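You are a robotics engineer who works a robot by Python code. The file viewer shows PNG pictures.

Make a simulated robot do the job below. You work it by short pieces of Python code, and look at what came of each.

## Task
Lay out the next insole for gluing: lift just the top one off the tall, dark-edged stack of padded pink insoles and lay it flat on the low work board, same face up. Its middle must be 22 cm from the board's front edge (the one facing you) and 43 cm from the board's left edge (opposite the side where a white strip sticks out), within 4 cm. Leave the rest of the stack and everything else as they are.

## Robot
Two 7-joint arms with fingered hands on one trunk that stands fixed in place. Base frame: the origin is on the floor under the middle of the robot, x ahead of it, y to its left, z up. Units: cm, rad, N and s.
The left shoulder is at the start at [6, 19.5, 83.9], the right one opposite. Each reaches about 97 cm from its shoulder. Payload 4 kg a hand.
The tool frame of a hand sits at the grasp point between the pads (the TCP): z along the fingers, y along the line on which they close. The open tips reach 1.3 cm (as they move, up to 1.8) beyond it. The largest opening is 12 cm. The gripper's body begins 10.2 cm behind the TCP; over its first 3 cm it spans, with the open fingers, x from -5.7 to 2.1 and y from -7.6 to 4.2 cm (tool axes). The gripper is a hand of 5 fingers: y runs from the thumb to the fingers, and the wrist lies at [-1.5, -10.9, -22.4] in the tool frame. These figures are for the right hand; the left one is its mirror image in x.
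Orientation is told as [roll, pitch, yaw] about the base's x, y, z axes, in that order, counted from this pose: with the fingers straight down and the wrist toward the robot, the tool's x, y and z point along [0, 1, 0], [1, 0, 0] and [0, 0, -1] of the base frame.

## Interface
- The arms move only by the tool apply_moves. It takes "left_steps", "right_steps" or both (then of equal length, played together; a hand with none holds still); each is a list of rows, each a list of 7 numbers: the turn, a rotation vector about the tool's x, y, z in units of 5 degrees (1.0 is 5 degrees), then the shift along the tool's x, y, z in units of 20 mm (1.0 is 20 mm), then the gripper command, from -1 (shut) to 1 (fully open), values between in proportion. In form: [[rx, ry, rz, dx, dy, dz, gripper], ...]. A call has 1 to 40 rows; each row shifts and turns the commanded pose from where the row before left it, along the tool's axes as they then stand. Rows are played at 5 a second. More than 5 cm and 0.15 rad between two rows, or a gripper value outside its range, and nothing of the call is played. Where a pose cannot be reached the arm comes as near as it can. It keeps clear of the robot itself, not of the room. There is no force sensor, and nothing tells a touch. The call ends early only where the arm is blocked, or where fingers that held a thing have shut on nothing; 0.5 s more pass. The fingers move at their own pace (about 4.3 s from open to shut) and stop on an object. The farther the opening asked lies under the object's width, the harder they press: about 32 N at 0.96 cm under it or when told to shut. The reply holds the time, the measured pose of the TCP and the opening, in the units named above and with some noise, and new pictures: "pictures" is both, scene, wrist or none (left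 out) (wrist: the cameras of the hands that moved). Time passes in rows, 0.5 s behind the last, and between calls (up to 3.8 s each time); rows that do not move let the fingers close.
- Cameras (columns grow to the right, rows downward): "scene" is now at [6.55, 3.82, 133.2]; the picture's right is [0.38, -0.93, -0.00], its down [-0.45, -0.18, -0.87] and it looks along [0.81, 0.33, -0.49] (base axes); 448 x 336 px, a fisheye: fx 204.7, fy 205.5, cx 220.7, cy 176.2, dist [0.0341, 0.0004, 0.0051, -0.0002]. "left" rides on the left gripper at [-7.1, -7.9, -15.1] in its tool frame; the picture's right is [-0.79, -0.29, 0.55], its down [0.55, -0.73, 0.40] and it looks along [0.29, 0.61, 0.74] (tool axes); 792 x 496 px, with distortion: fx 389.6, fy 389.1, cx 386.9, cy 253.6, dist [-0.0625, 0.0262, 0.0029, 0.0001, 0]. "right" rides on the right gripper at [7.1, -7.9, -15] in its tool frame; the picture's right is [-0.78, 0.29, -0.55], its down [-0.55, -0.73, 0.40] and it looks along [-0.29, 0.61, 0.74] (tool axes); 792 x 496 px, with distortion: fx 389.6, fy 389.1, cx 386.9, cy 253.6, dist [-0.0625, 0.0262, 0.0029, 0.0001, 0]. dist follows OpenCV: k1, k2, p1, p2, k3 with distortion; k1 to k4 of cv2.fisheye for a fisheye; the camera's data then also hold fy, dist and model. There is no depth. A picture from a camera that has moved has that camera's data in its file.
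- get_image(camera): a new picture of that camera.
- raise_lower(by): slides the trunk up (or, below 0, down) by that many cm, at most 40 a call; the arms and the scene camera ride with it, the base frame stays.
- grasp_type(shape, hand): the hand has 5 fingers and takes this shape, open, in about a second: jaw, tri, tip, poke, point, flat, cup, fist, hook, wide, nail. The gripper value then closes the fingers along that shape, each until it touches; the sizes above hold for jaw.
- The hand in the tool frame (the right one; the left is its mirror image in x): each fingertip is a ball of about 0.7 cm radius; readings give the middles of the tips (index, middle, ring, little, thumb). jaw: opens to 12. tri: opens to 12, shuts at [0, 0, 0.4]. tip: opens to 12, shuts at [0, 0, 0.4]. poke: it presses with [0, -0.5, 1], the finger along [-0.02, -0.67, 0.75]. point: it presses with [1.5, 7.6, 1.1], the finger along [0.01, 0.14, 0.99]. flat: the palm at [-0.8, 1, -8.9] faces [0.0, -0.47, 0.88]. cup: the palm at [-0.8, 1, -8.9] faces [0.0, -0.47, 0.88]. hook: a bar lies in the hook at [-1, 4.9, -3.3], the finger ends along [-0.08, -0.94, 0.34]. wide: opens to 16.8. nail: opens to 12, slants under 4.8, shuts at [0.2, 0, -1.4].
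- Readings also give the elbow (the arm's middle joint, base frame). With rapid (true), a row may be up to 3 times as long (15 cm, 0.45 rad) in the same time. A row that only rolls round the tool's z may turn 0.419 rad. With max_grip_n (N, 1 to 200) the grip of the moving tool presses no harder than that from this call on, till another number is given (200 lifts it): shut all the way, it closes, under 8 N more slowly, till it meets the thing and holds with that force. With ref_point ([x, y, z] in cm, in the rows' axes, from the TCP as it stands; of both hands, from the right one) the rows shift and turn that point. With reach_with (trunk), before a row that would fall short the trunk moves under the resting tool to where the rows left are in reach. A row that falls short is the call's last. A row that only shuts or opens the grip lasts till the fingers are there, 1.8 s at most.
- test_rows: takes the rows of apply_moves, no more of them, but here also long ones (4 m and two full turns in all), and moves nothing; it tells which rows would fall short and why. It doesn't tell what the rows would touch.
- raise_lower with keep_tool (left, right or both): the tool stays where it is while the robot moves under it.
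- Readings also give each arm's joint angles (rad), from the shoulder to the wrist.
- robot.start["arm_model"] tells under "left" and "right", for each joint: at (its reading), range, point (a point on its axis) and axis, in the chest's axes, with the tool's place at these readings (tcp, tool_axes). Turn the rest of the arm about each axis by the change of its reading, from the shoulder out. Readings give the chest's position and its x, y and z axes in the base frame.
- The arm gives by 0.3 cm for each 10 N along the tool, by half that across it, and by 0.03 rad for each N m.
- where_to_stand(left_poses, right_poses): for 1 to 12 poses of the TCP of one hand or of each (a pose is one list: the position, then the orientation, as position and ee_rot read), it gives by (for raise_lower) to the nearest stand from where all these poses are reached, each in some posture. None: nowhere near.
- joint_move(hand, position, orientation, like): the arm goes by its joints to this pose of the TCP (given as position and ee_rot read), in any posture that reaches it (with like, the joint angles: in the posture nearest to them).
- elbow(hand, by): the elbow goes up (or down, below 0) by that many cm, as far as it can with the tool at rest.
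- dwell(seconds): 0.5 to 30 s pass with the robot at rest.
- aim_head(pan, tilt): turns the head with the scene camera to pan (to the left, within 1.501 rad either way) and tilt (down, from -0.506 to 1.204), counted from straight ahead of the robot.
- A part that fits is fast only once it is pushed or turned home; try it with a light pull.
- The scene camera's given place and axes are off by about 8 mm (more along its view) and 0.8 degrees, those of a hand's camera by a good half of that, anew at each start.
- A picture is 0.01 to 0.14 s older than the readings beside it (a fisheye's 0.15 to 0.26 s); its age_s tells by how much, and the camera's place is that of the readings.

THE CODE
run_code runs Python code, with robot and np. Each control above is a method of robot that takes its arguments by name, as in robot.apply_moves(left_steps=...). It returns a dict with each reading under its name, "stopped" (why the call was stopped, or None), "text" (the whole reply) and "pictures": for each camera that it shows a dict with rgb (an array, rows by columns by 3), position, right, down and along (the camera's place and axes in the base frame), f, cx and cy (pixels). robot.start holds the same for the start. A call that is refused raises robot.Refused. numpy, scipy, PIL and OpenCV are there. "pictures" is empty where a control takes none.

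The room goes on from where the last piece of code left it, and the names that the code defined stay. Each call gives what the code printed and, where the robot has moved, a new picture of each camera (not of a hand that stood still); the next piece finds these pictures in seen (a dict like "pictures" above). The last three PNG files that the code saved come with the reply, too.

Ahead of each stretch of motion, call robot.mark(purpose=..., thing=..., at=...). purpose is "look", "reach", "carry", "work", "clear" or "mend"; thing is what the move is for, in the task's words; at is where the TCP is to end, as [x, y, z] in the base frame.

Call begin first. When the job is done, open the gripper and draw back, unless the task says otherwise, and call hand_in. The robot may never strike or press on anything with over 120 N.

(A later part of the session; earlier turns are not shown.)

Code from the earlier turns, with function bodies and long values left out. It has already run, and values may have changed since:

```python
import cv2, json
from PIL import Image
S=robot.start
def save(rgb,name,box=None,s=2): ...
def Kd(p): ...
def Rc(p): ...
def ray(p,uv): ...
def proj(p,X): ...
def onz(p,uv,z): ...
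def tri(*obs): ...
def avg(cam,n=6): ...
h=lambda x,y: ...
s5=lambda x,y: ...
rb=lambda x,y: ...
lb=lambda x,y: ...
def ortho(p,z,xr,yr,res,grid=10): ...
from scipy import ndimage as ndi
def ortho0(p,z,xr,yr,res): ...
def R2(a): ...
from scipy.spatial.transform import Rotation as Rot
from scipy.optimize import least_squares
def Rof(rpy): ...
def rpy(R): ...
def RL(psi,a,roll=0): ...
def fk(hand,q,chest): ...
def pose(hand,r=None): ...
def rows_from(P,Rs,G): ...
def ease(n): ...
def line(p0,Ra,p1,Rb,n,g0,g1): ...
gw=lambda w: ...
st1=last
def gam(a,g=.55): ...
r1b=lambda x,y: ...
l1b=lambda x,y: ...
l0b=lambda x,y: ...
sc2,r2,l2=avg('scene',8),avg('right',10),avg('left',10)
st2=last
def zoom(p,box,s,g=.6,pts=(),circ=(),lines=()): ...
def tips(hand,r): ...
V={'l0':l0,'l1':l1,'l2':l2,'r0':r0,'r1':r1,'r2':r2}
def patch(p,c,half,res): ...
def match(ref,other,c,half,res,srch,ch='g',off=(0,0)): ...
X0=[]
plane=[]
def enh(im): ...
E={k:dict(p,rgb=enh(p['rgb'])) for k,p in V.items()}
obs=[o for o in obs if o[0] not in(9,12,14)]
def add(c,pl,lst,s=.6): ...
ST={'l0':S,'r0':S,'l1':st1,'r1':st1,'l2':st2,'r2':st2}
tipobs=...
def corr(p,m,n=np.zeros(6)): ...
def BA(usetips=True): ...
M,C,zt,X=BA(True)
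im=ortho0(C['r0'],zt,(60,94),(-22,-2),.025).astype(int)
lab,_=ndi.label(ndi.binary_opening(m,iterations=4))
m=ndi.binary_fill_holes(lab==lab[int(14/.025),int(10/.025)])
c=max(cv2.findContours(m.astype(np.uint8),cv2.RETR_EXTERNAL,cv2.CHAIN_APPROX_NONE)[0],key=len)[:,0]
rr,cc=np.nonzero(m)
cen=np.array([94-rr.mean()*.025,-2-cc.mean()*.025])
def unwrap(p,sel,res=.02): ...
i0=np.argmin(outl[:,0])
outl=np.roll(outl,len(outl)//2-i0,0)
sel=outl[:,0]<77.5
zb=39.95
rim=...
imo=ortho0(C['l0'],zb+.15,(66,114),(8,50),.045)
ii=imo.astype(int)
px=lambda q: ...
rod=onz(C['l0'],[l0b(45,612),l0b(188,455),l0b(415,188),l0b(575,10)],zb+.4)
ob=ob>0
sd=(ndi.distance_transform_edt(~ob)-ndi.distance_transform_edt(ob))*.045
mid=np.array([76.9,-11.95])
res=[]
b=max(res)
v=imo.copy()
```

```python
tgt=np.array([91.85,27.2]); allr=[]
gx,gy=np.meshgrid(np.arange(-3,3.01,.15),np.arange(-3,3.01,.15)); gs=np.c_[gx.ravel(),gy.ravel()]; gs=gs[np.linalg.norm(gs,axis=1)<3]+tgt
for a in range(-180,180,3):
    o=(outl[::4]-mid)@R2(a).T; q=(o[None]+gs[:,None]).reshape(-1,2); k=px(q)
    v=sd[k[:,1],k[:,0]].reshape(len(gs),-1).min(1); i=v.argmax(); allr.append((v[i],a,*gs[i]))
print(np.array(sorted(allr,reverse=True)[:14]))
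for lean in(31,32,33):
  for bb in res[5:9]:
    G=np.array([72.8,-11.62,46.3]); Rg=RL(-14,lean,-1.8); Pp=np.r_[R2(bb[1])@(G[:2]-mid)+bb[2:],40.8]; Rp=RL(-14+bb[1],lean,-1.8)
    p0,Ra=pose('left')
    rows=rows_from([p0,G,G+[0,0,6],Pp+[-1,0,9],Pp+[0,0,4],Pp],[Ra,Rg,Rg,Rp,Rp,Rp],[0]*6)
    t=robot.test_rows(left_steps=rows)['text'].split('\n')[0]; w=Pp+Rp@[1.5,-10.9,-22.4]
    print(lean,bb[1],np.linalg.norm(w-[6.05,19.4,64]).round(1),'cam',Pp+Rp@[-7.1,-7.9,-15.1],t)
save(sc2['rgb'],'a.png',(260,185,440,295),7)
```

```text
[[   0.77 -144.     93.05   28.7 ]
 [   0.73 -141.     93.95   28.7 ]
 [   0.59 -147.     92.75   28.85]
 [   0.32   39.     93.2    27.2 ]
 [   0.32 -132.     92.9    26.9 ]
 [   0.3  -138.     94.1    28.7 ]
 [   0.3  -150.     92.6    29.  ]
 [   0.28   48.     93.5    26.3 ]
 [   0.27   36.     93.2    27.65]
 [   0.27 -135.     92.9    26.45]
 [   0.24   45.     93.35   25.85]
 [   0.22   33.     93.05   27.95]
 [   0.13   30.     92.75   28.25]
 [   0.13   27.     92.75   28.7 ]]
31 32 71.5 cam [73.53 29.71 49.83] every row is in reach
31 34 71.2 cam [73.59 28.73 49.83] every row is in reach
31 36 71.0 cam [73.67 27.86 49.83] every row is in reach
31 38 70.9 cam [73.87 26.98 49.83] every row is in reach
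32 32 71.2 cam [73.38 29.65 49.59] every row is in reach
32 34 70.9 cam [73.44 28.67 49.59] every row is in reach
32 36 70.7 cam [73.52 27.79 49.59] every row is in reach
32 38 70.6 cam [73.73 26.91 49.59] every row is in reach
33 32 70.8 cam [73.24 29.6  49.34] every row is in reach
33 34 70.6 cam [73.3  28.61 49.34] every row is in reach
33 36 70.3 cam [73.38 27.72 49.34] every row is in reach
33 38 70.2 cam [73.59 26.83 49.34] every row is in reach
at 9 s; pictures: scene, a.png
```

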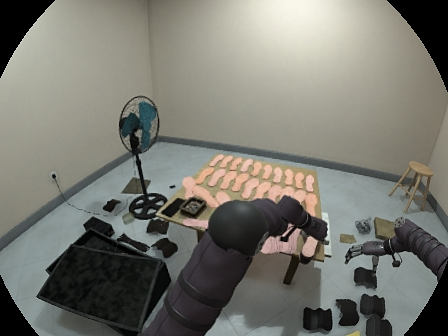

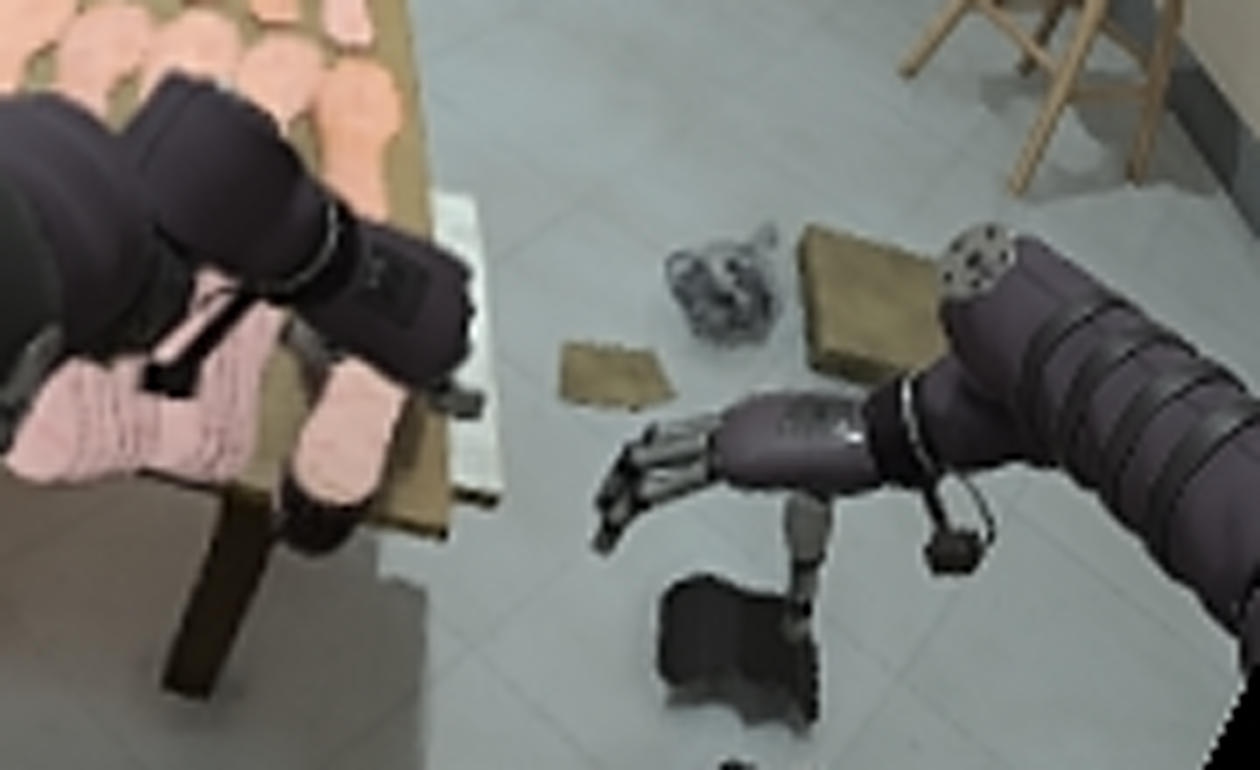

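```python
Rg=RL(-14,33,-1.8); G=np.array([73.0,-11.66,45.95])-Rg@[-.03,0,.4]
robot.mark(purpose="reach",thing="top insole of the tall dark-edged stack",at=[float(v) for v in G])
last=robot.apply_moves(left_steps=line(*pose('left'),G,Rg,8,gw(7.2),gw(6.5))); print(last['text'])
st3=last; r3,l3=corr(avg('right'),M[1]),corr(avg('left'),M[0]); T=tips('left',last); print(T[[0,4]])
O3=np.c_[outl,np.full(len(outl),zt)]
Image.fromarray(zoom(r3,(360,0,560,160),6,.5,circ=[(T[0],.7),(T[4],.7)],pts=[T[0],T[4]],lines=[O3])).save('a.png')
Image.fromarray(zoom(l3,(300,190,600,496),4,.6,circ=[(T[0],.7),(T[4],.7)],pts=[T[0],T[4]],lines=[O3])).save('b.png')
```

```text
t: 11.3
left_position: [72.75, -11.5, 46.18]
left_ee_rot: [0.577, -0.028, -1.816]
left_width: 6.59
left_shape: tip
left_fingertips: [[-0.02, 4.06, 0.49], [0.91, -0.68, -5.69], [2.41, -1.01, -6.49], [3.73, -1.04, -7.33], [-0.09, -4.06, 0.4]]
left_joint angles: [-0.593, 1.031, -0.534, 1.51, -1.679, -0.754, 0.284]
left_elbow: [33.18, 9.33, 84.05]
right_position: [64.74, -34.81, 45.03]
right_ee_rot: [-0.001, -0.001, 1.182]
right_width: 12.01
right_shape: jaw
right_fingertips: [[0.6, 6.66, 0.54], [-1.1, 6.8, 0.53], [-2.87, 6.84, -0.04], [-4.3, 6.91, -1.79], [0.0, -6.68, 0.13]]
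right_joint angles: [0.737, 0.792, 0.749, 1.319, -0.25, 1.004, -1.319]
right_elbow: [27.65, -42.63, 79.45]
left joints allow a turn about the tool's z of: [4.363, -1.92]
trunk travel left (down, up): [-6.1, 52.9]
chest position: [0.25, -0.03, 63.99]
chest axes: [[1.0, 0.0, -0.0027], [0.0, 1.0, 0.0013], [0.0027, -0.0013, 1.0]]
head pan, tilt: [0.384, 0.508]
[[ 72.   -15.51  45.87]
 [ 73.87  -7.61  45.68]]
at 11 s; pictures: scene, left, a.png, b.png
```

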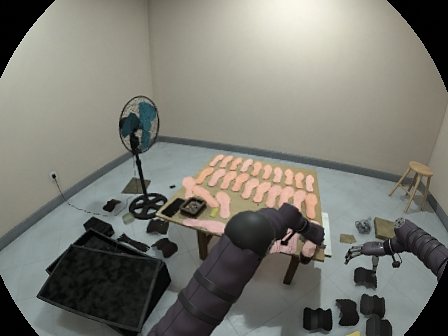

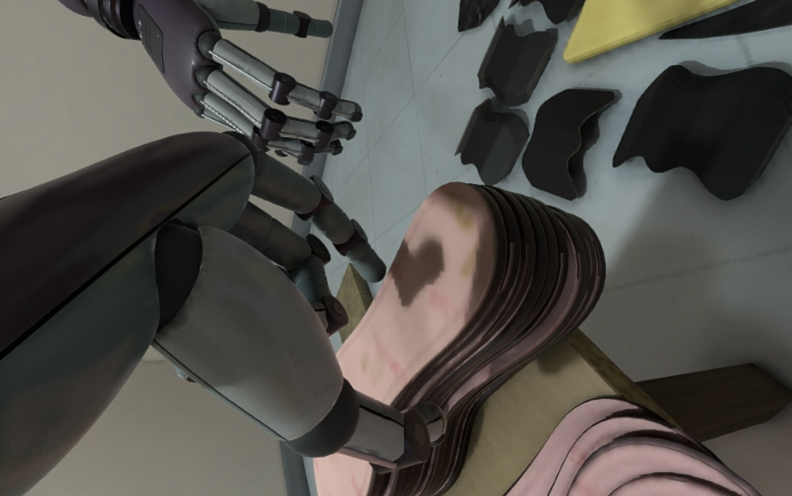

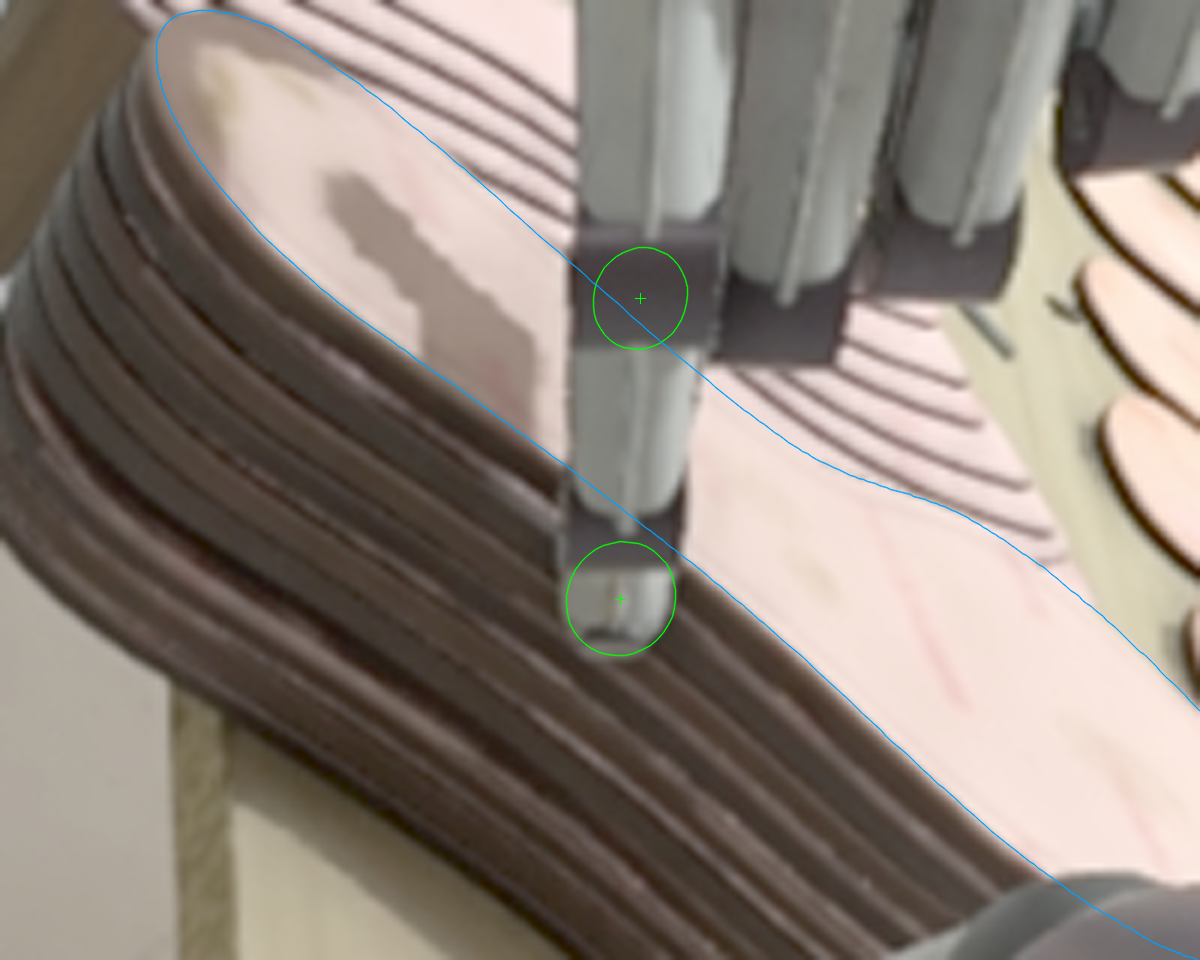

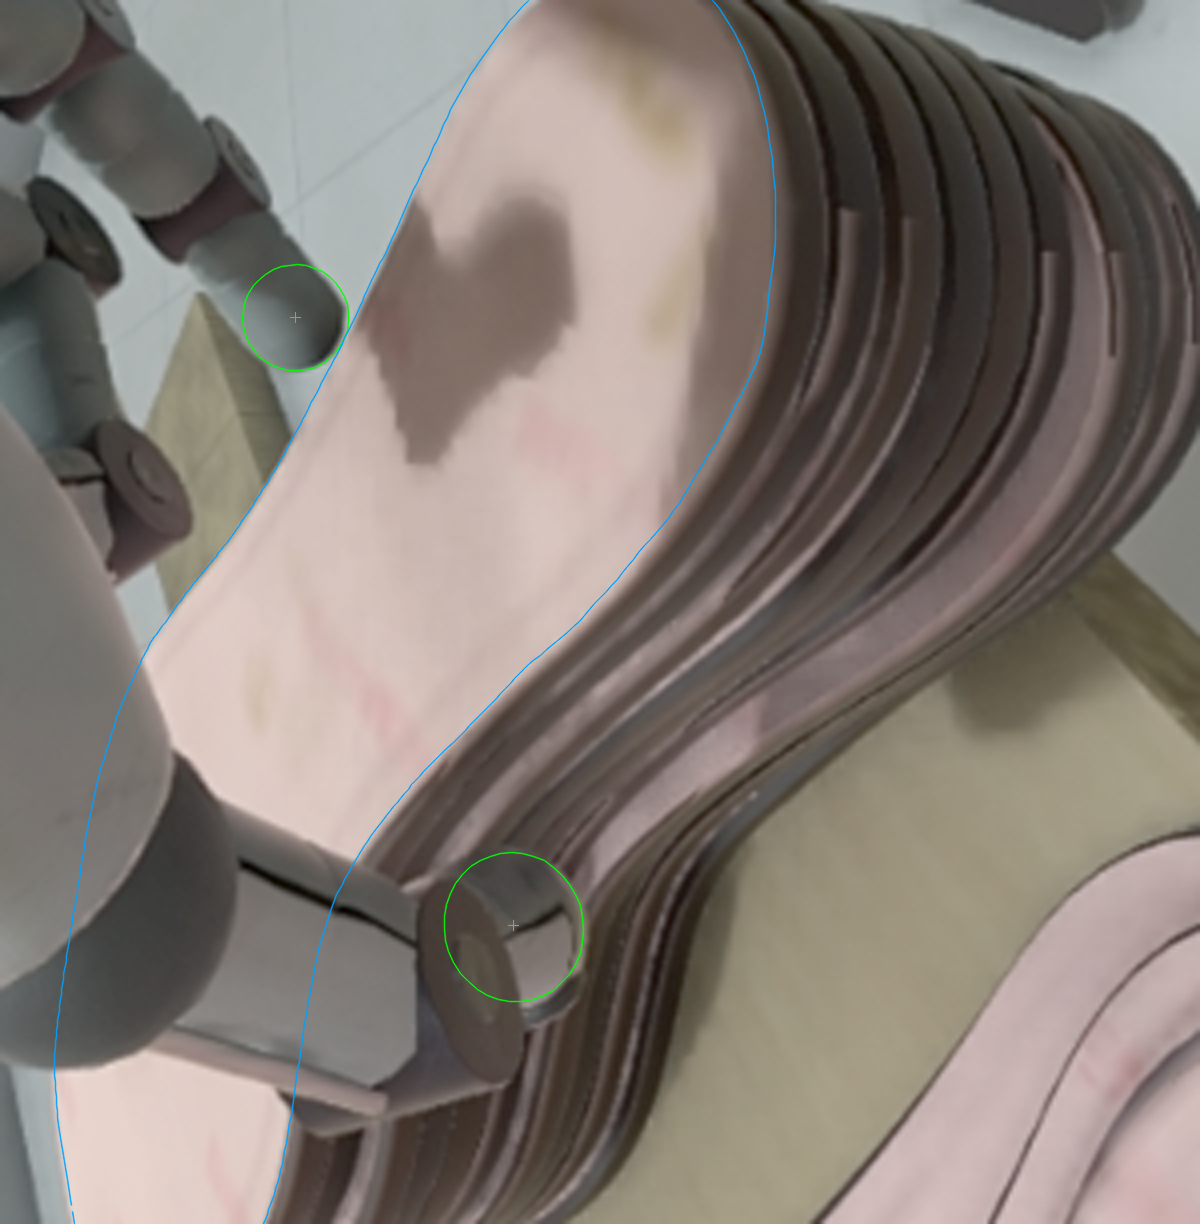

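```python
p0,Ra=pose('left'); Rg=RL(-14,33,-1.0); G=np.array([72.78,-11.6,46.33])
rows=rows_from([p0,G],[Ra,Rg],[0,gw(6.0)])+[[0,0,0,0,0,0,-1]]
last=robot.apply_moves(left_steps=rows,max_grip_n=12); print(last['text'])
def look(Ox=None):
    global rN,lN
    rN,lN=corr(avg('right'),M[1]),corr(avg('left'),M[0]); T=tips('left',last); print(T[[0,4]])
    Ox=O3 if Ox is None else Ox
    Image.fromarray(zoom(rN,(345,0,605,190),5,.5,circ=[(T[0],.7)],lines=[Ox])).save('a.png')
    Image.fromarray(zoom(lN,(290,160,660,496),3,.6,circ=[(T[0],.7),(T[4],.7)],lines=[Ox])).save('b.png')
look(); st4=last; l4,r4=lN,rN
```

```text
t: 13.0
left_position: [72.75, -11.66, 46.43]
left_ee_rot: [0.573, -0.02, -1.818]
left_width: 4.75
left_shape: tip
left_fingertips: [[0.07, 2.93, 0.55], [0.76, -0.66, -6.44], [2.4, -0.94, -7.32], [3.68, -0.89, -7.87], [-0.03, -3.34, 0.38]]
left_joint angles: [-0.6, 1.035, -0.543, 1.499, -1.696, -0.756, 0.309]
left_elbow: [33.52, 9.09, 83.81]
right_position: [64.74, -34.81, 45.03]
right_ee_rot: [-0.001, -0.001, 1.182]
right_width: 12.01
right_shape: jaw
right_fingertips: [[0.6, 6.66, 0.54], [-1.1, 6.8, 0.53], [-2.87, 6.84, -0.04], [-4.3, 6.91, -1.79], [0.0, -6.68, 0.13]]
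right_joint angles: [0.735, 0.792, 0.749, 1.318, -0.25, 1.004, -1.319]
right_elbow: [27.82, -42.34, 79.78]
left joints allow a turn about the tool's z of: [4.363, -1.745]
trunk travel left (down, up): [-6.1, 52.9]
chest position: [0.25, -0.04, 63.99]
chest axes: [[1.0, 0.0, -0.0027], [0.0, 1.0, 0.0013], [0.0027, -0.0013, 1.0]]
head pan, tilt: [0.384, 0.508]
[[ 72.38 -14.6   46.06]
 [ 73.74  -8.47  46.03]]
at 13 s; pictures: scene, left, a.png, b.png
```

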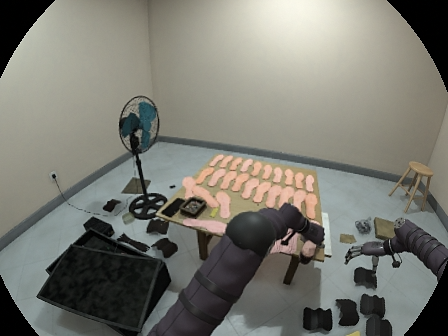

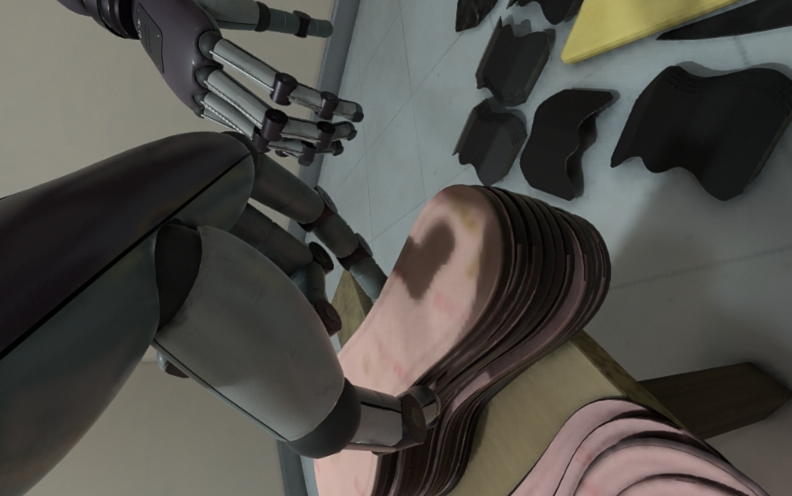

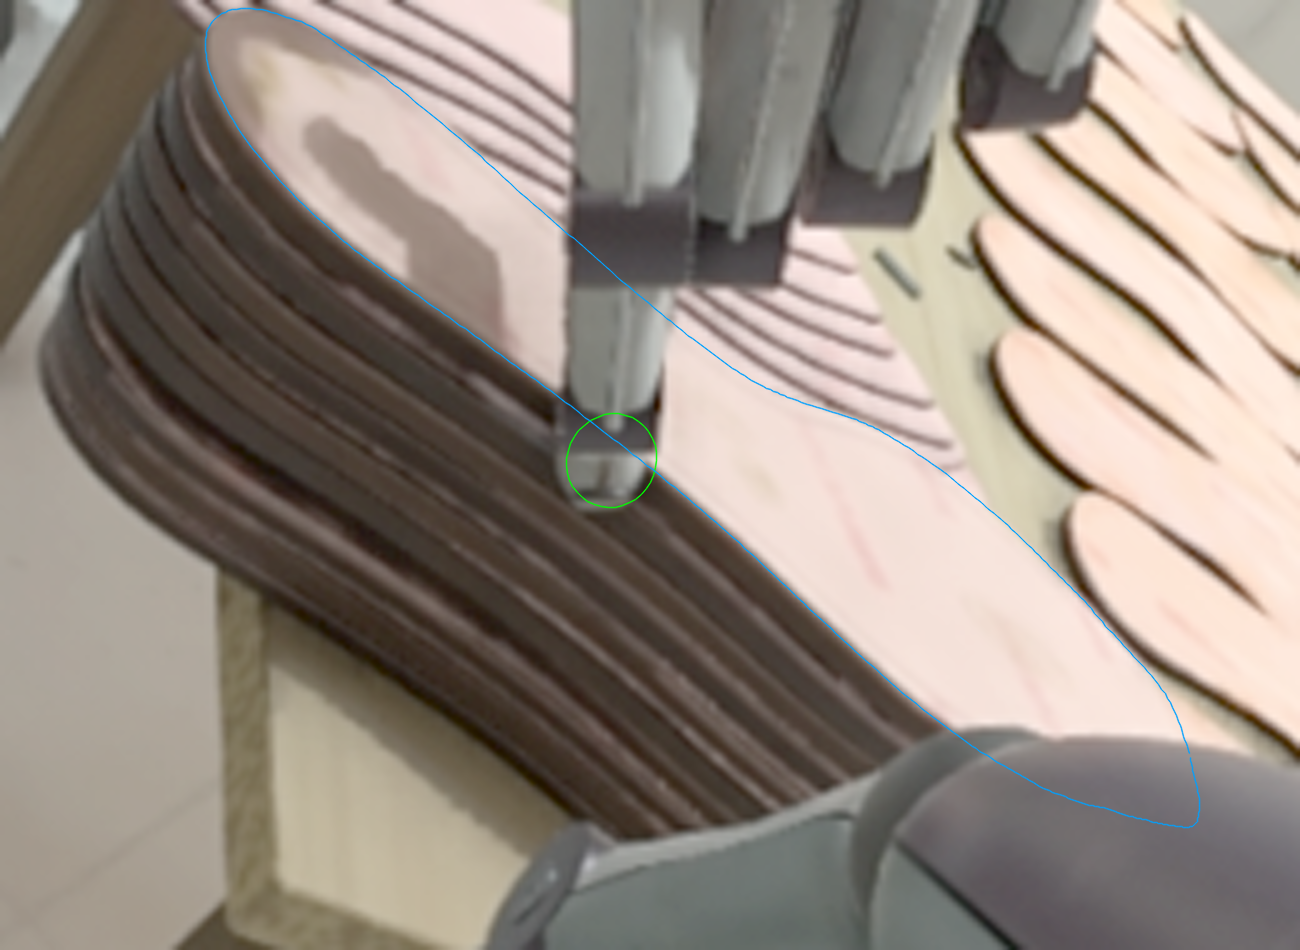

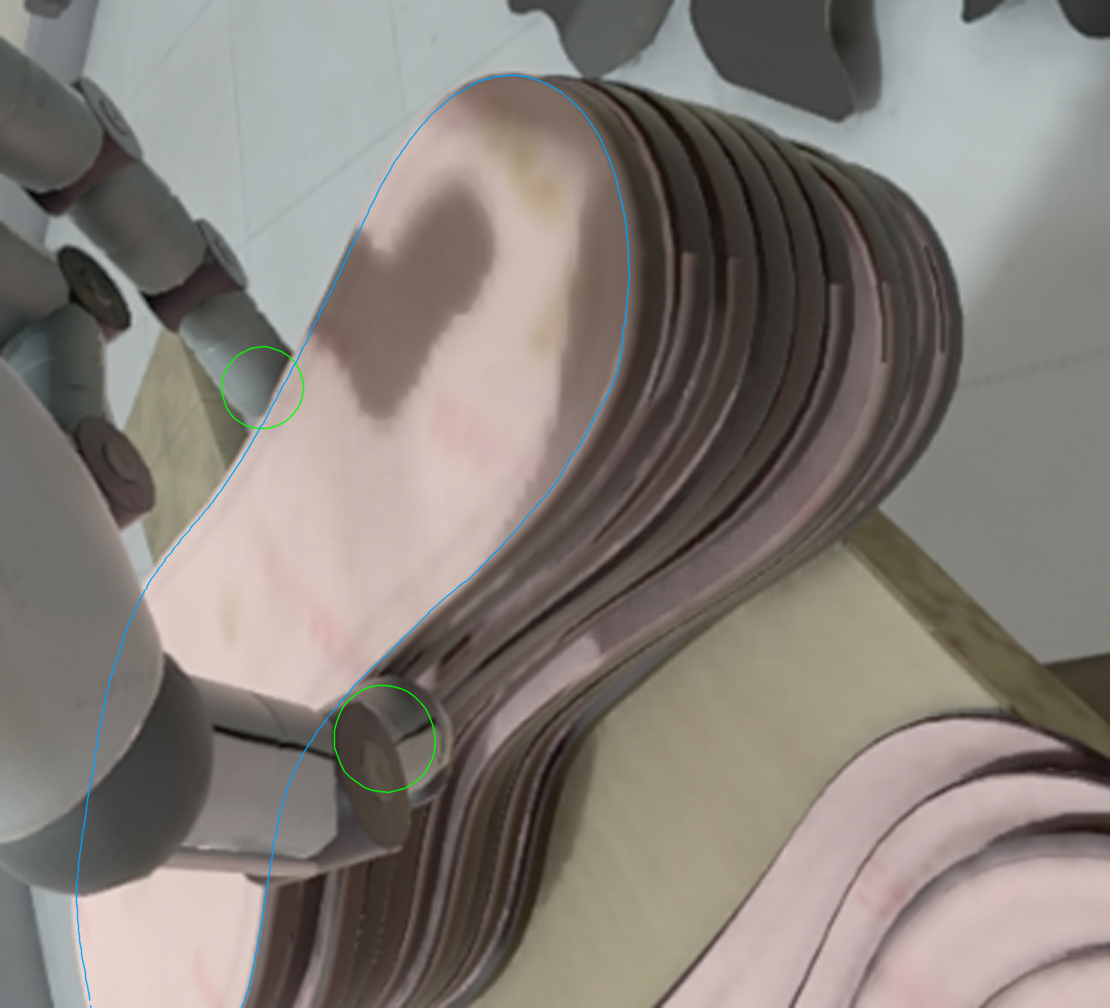

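```python
robot.mark(purpose="carry",thing="top insole",at=[89.5,25.6,40.8])
p0,Ra=pose('left')
last=robot.apply_moves(left_steps=line(p0,Ra,p0+[0,0,2.0],Ra,5,-1,-1)); print(last['text'])
look(O3+(pose('left')[0]-p0)); st5=last; l5,r5=lN,rN
```

```text
t: 14.6
left_position: [72.78, -11.64, 48.23]
left_ee_rot: [0.573, -0.02, -1.818]
left_width: 4.71
left_shape: tip
left_fingertips: [[0.07, 2.93, 0.55], [0.9, -0.37, -6.96], [2.36, -0.56, -7.75], [3.78, -0.71, -8.39], [-0.03, -3.34, 0.38]]
left_joint angles: [-0.618, 1.009, -0.562, 1.496, -1.731, -0.771, 0.358]
left_elbow: [32.73, 9.16, 84.89]
right_position: [64.74, -34.81, 45.02]
right_ee_rot: [-0.001, -0.001, 1.182]
right_width: 12.01
right_shape: jaw
right_fingertips: [[0.6, 6.66, 0.54], [-1.1, 6.8, 0.53], [-2.87, 6.84, -0.04], [-4.3, 6.91, -1.79], [0.0, -6.68, 0.13]]
right_joint angles: [0.735, 0.792, 0.749, 1.318, -0.25, 1.004, -1.319]
right_elbow: [27.82, -42.34, 79.78]
left joints allow a turn about the tool's z of: [4.363, -1.745]
trunk travel left (down, up): [-6.1, 52.9]
chest position: [0.25, -0.04, 63.99]
chest axes: [[1.0, 0.0, -0.0026], [0.0, 1.0, 0.0013], [0.0026, -0.0013, 1.0]]
head pan, tilt: [0.384, 0.508]
[[ 72.41 -14.58  47.86]
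 [ 73.77  -8.45  47.83]]
at 15 s; pictures: scene, left, a.png, b.png
```

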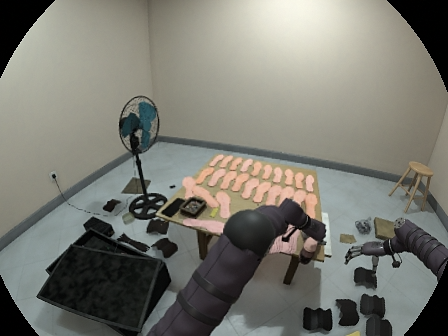

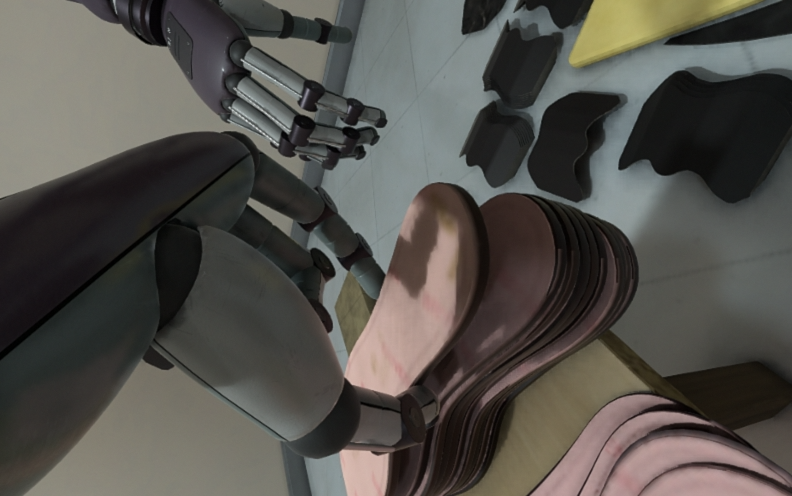

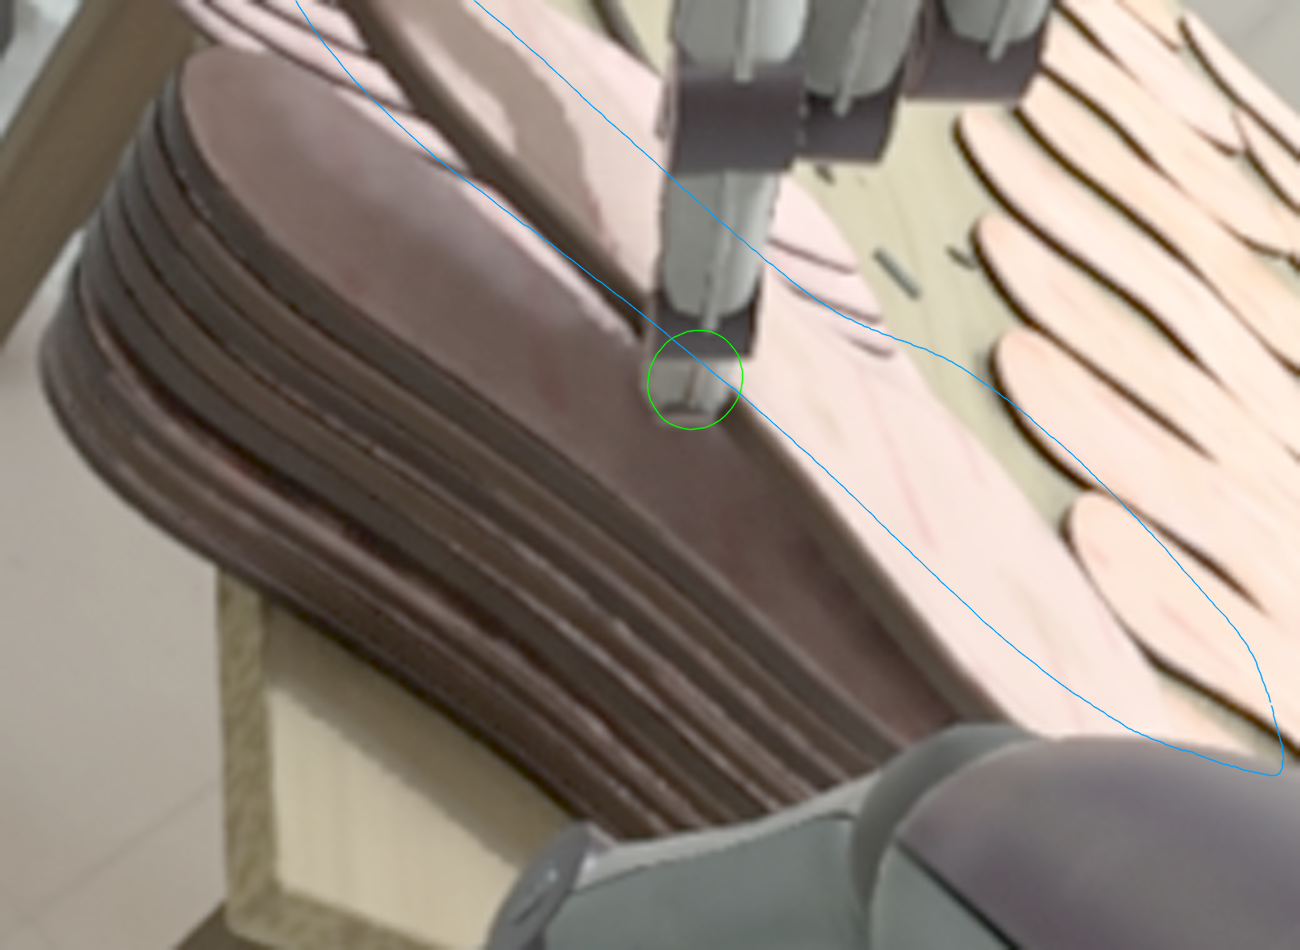

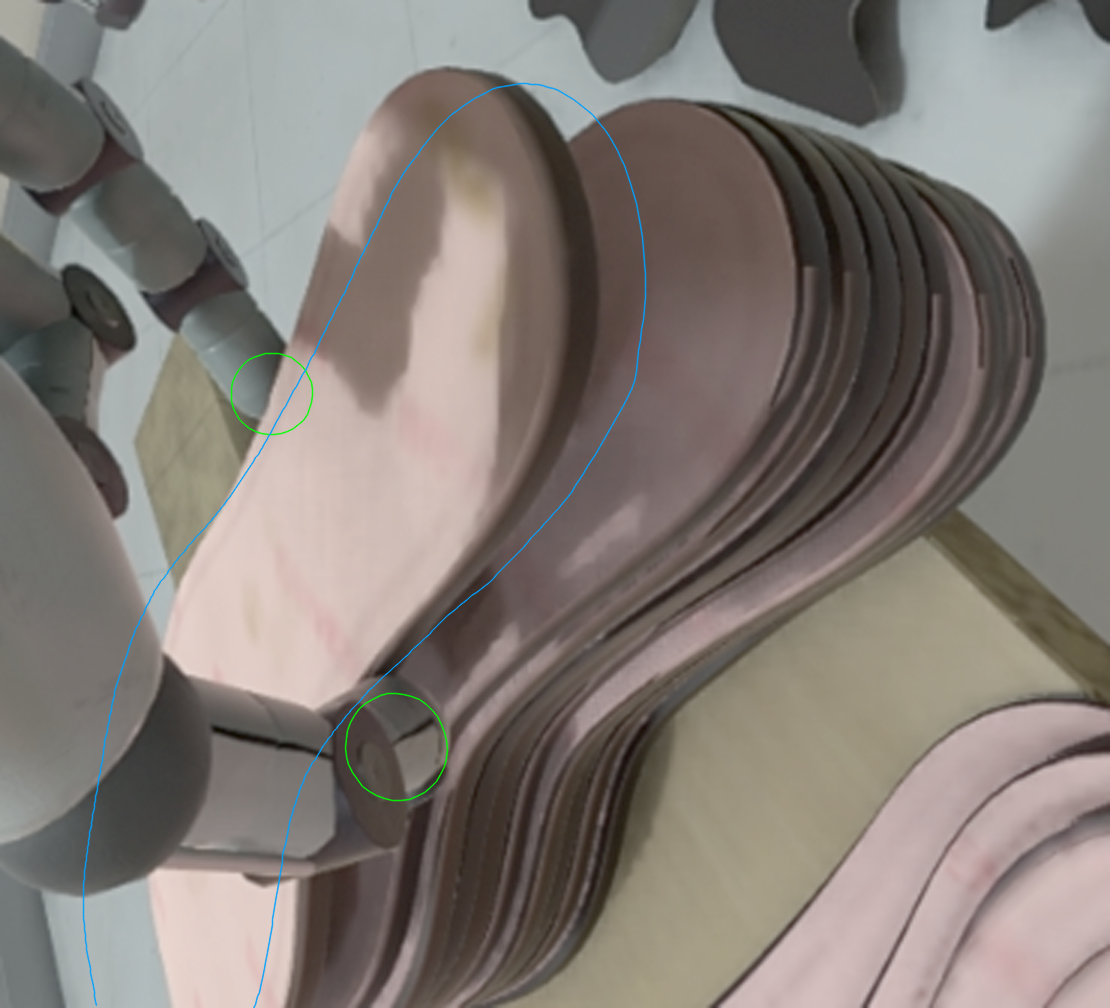

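```python
p0,Ra=pose('left')
last=robot.apply_moves(left_steps=[[0,0,0,0,0,0,-1]]*3+line(p0,Ra,p0+[0,0,1.4],Ra,4,-1,-1),max_grip_n=30); print(last['text'])
look(O3+(pose('left')[0]-pose('left',st4)[0])); st6=last; l6,r6=lN,rN
```

```text
t: 16.8
left_position: [72.69, -11.68, 49.87]
left_ee_rot: [0.577, -0.014, -1.817]
left_width: 4.14
left_shape: tip
left_fingertips: [[0.31, 2.85, 0.44], [0.9, -0.37, -6.96], [2.36, -0.56, -7.75], [3.78, -0.71, -8.39], [-0.05, -3.23, 0.4]]
left_joint angles: [-0.632, 0.99, -0.576, 1.492, -1.754, -0.777, 0.384]
left_elbow: [32.42, 9.46, 85.45]
right_position: [64.74, -34.82, 45.02]
right_ee_rot: [-0.001, -0.001, 1.182]
right_width: 12.01
right_shape: jaw
right_fingertips: [[0.6, 6.66, 0.54], [-1.1, 6.8, 0.53], [-2.87, 6.84, -0.04], [-4.3, 6.91, -1.79], [0.0, -6.68, 0.13]]
right_joint angles: [0.735, 0.792, 0.749, 1.318, -0.25, 1.004, -1.319]
right_elbow: [27.82, -42.34, 79.78]
left joints allow a turn about the tool's z of: [4.363, -1.745]
trunk travel left (down, up): [-6.1, 52.9]
chest position: [0.25, -0.03, 63.99]
chest axes: [[1.0, 0.0, -0.0026], [0.0, 1.0, 0.0013], [0.0026, -0.0013, 1.0]]
head pan, tilt: [0.384, 0.508]
[[ 72.48 -14.57  49.71]
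 [ 73.65  -8.6   49.46]]
at 17 s; pictures: scene, left, a.png, b.png
```

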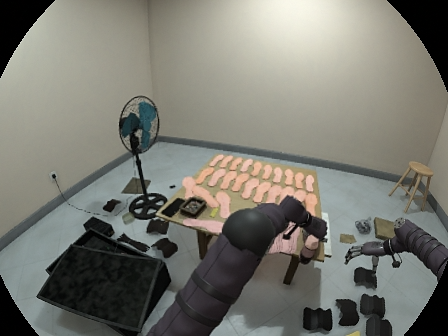

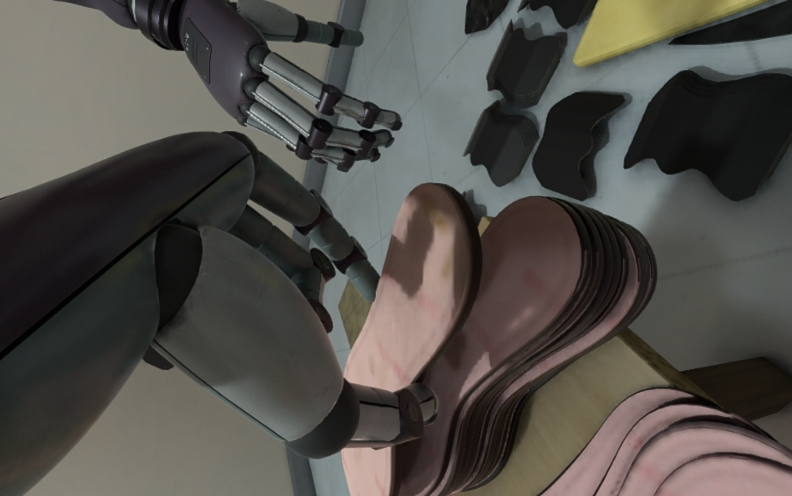

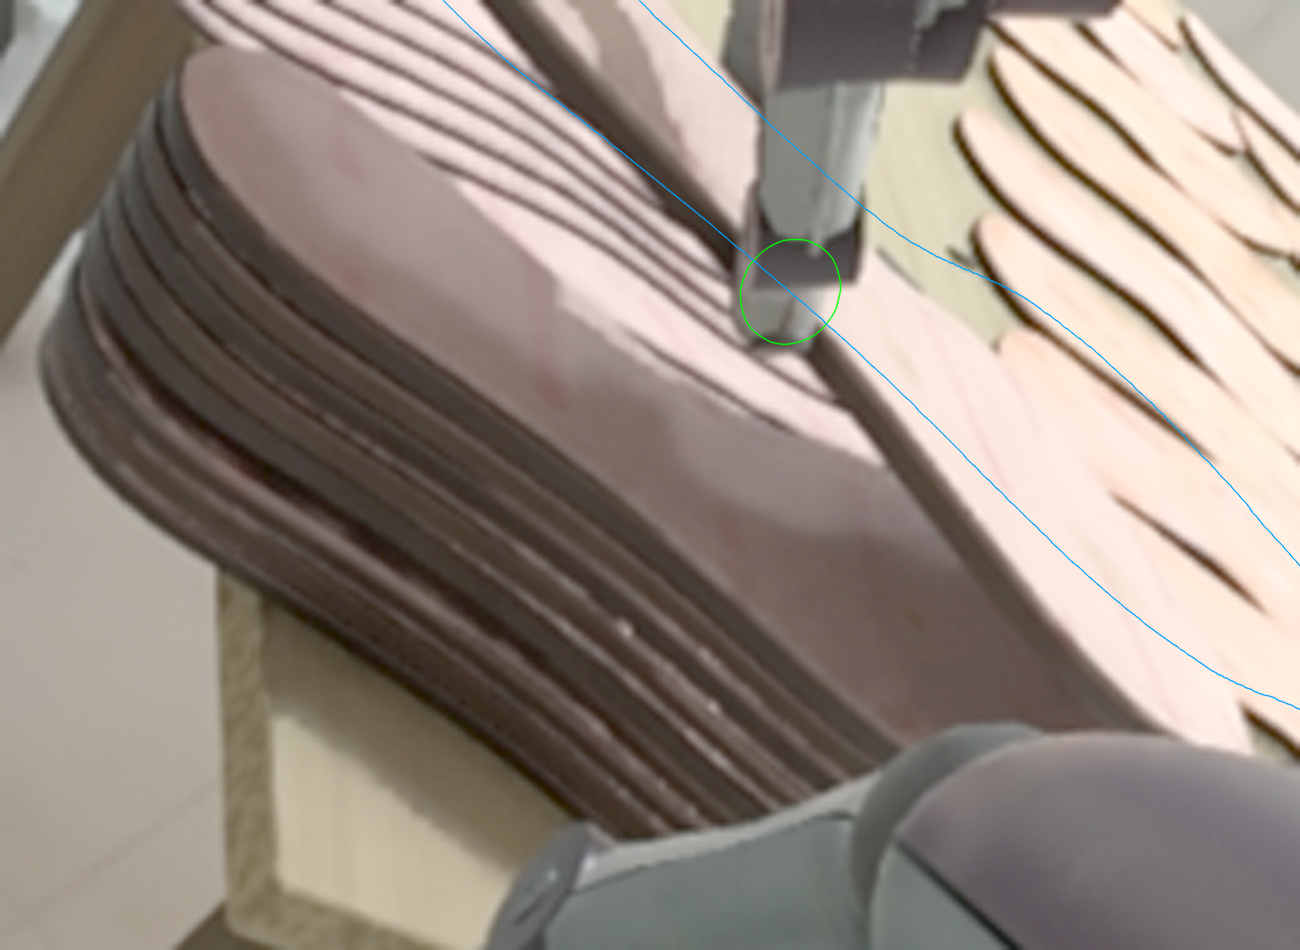

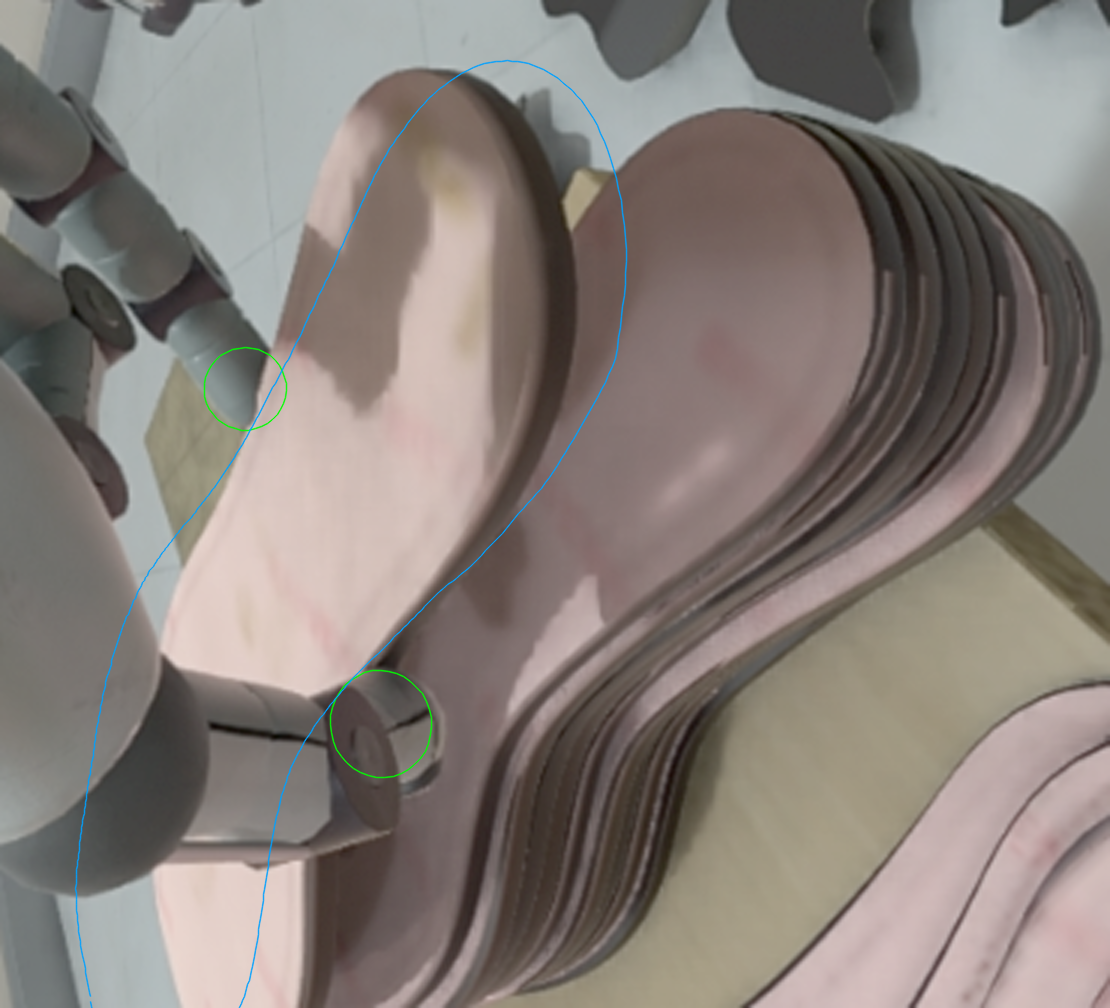

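```python
from scipy.spatial import cKDTree
piv=np.array([73.0,-11.62,zt])
Of=np.c_[np.array([np.interp(np.arange(0,len(outl),.1),np.arange(len(outl)),outl[:,i]) for i in(0,1)]).T,np.full(len(outl)*10,zt)]
lz=lambda a:(np.array(a,float)+.5)/3-.5+[290,160]
rz=lambda a:(np.array(a,float)+.5)/5-.5+[345,0]
def place(x,P): return (P-piv)@Rot.from_rotvec(x[:3]).as_matrix().T+piv+x[3:]
def fit(views,x0):
    def f(x):
        return np.concatenate([cKDTree(proj(p,place(x,Of))).query(pts)[0] for p,pts in views]+[(x-x0)/([.3]*3+[.6]*3)])
    so=least_squares(f,x0,diff_step=None,x_scale=[.01]*3+[.1]*3,loss='soft_l1',jac=lambda x:np.array([(f(x+e)-f(x-e))/(2*e.sum()) for e in np.diag([3e-4]*3+[5e-3]*3)]).T)
    x=so.x; Rz=Rot.from_euler('z',-14,degrees=True).as_matrix()
    print('rot about along/across/up',np.degrees(Rz.T@x[:3]),'shift',x[3:],'rms',so.fun.std().round(2),'lowest top z',place(x,Of)[:,2].min().round(2)); return x
pl6=lz([(165,620),(190,562),(232,485),(258,405),(280,335),(303,235),(320,168),(352,105),(390,76),(455,78),(500,128),(535,208),(547,290),(540,380),(508,470),(460,540),(420,598),(380,650),(303,900),(300,980),(155,900),(162,1000)])
pr6=rz([(530,5),(600,75),(680,165),(735,225),(835,340),(920,450),(1000,560),(1080,655),(1160,725),(660,5),(720,75)])
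x6=fit([(l6,pl6),(r6,pr6)],np.array([.03,.14,0,0,0,3.4]))
pl5=lz([(168,620),(197,552),(240,478),(272,390),(300,310),(325,230),(345,165),(375,105),(410,76),(470,74),(520,125),(555,205),(567,290),(558,385),(525,475),(470,548),(425,605),(385,655),(297,900),(293,980),(151,900),(160,1000)])
pr5=rz([(385,5),(450,85),(550,188),(640,282),(765,410),(850,518),(940,630),(1010,710),(510,5),(600,100)])
x5=fit([(l5,pl5),(r5,pr5)],np.array([.03,.12,0,0,0,1.9]))
Image.fromarray(zoom(r6,(345,0,700,220),4,.7,lines=[place(x6,O3)])).save('a.png')
Image.fromarray(zoom(l6,(290,160,660,496),3,.6,lines=[place(x6,O3)],pts=place(x6,X[:7]))).save('b.png')
```

```text
rot about along/across/up [-2.55  7.18  0.74] shift [ 0.19 -0.12  3.39] rms 1.07 lowest top z 47.39
rot about along/across/up [-1.84  6.68  0.  ] shift [-0.01 -0.11  1.95] rms 0.89 lowest top z 46.13
at 17 s; pictures: a.png, b.png
```

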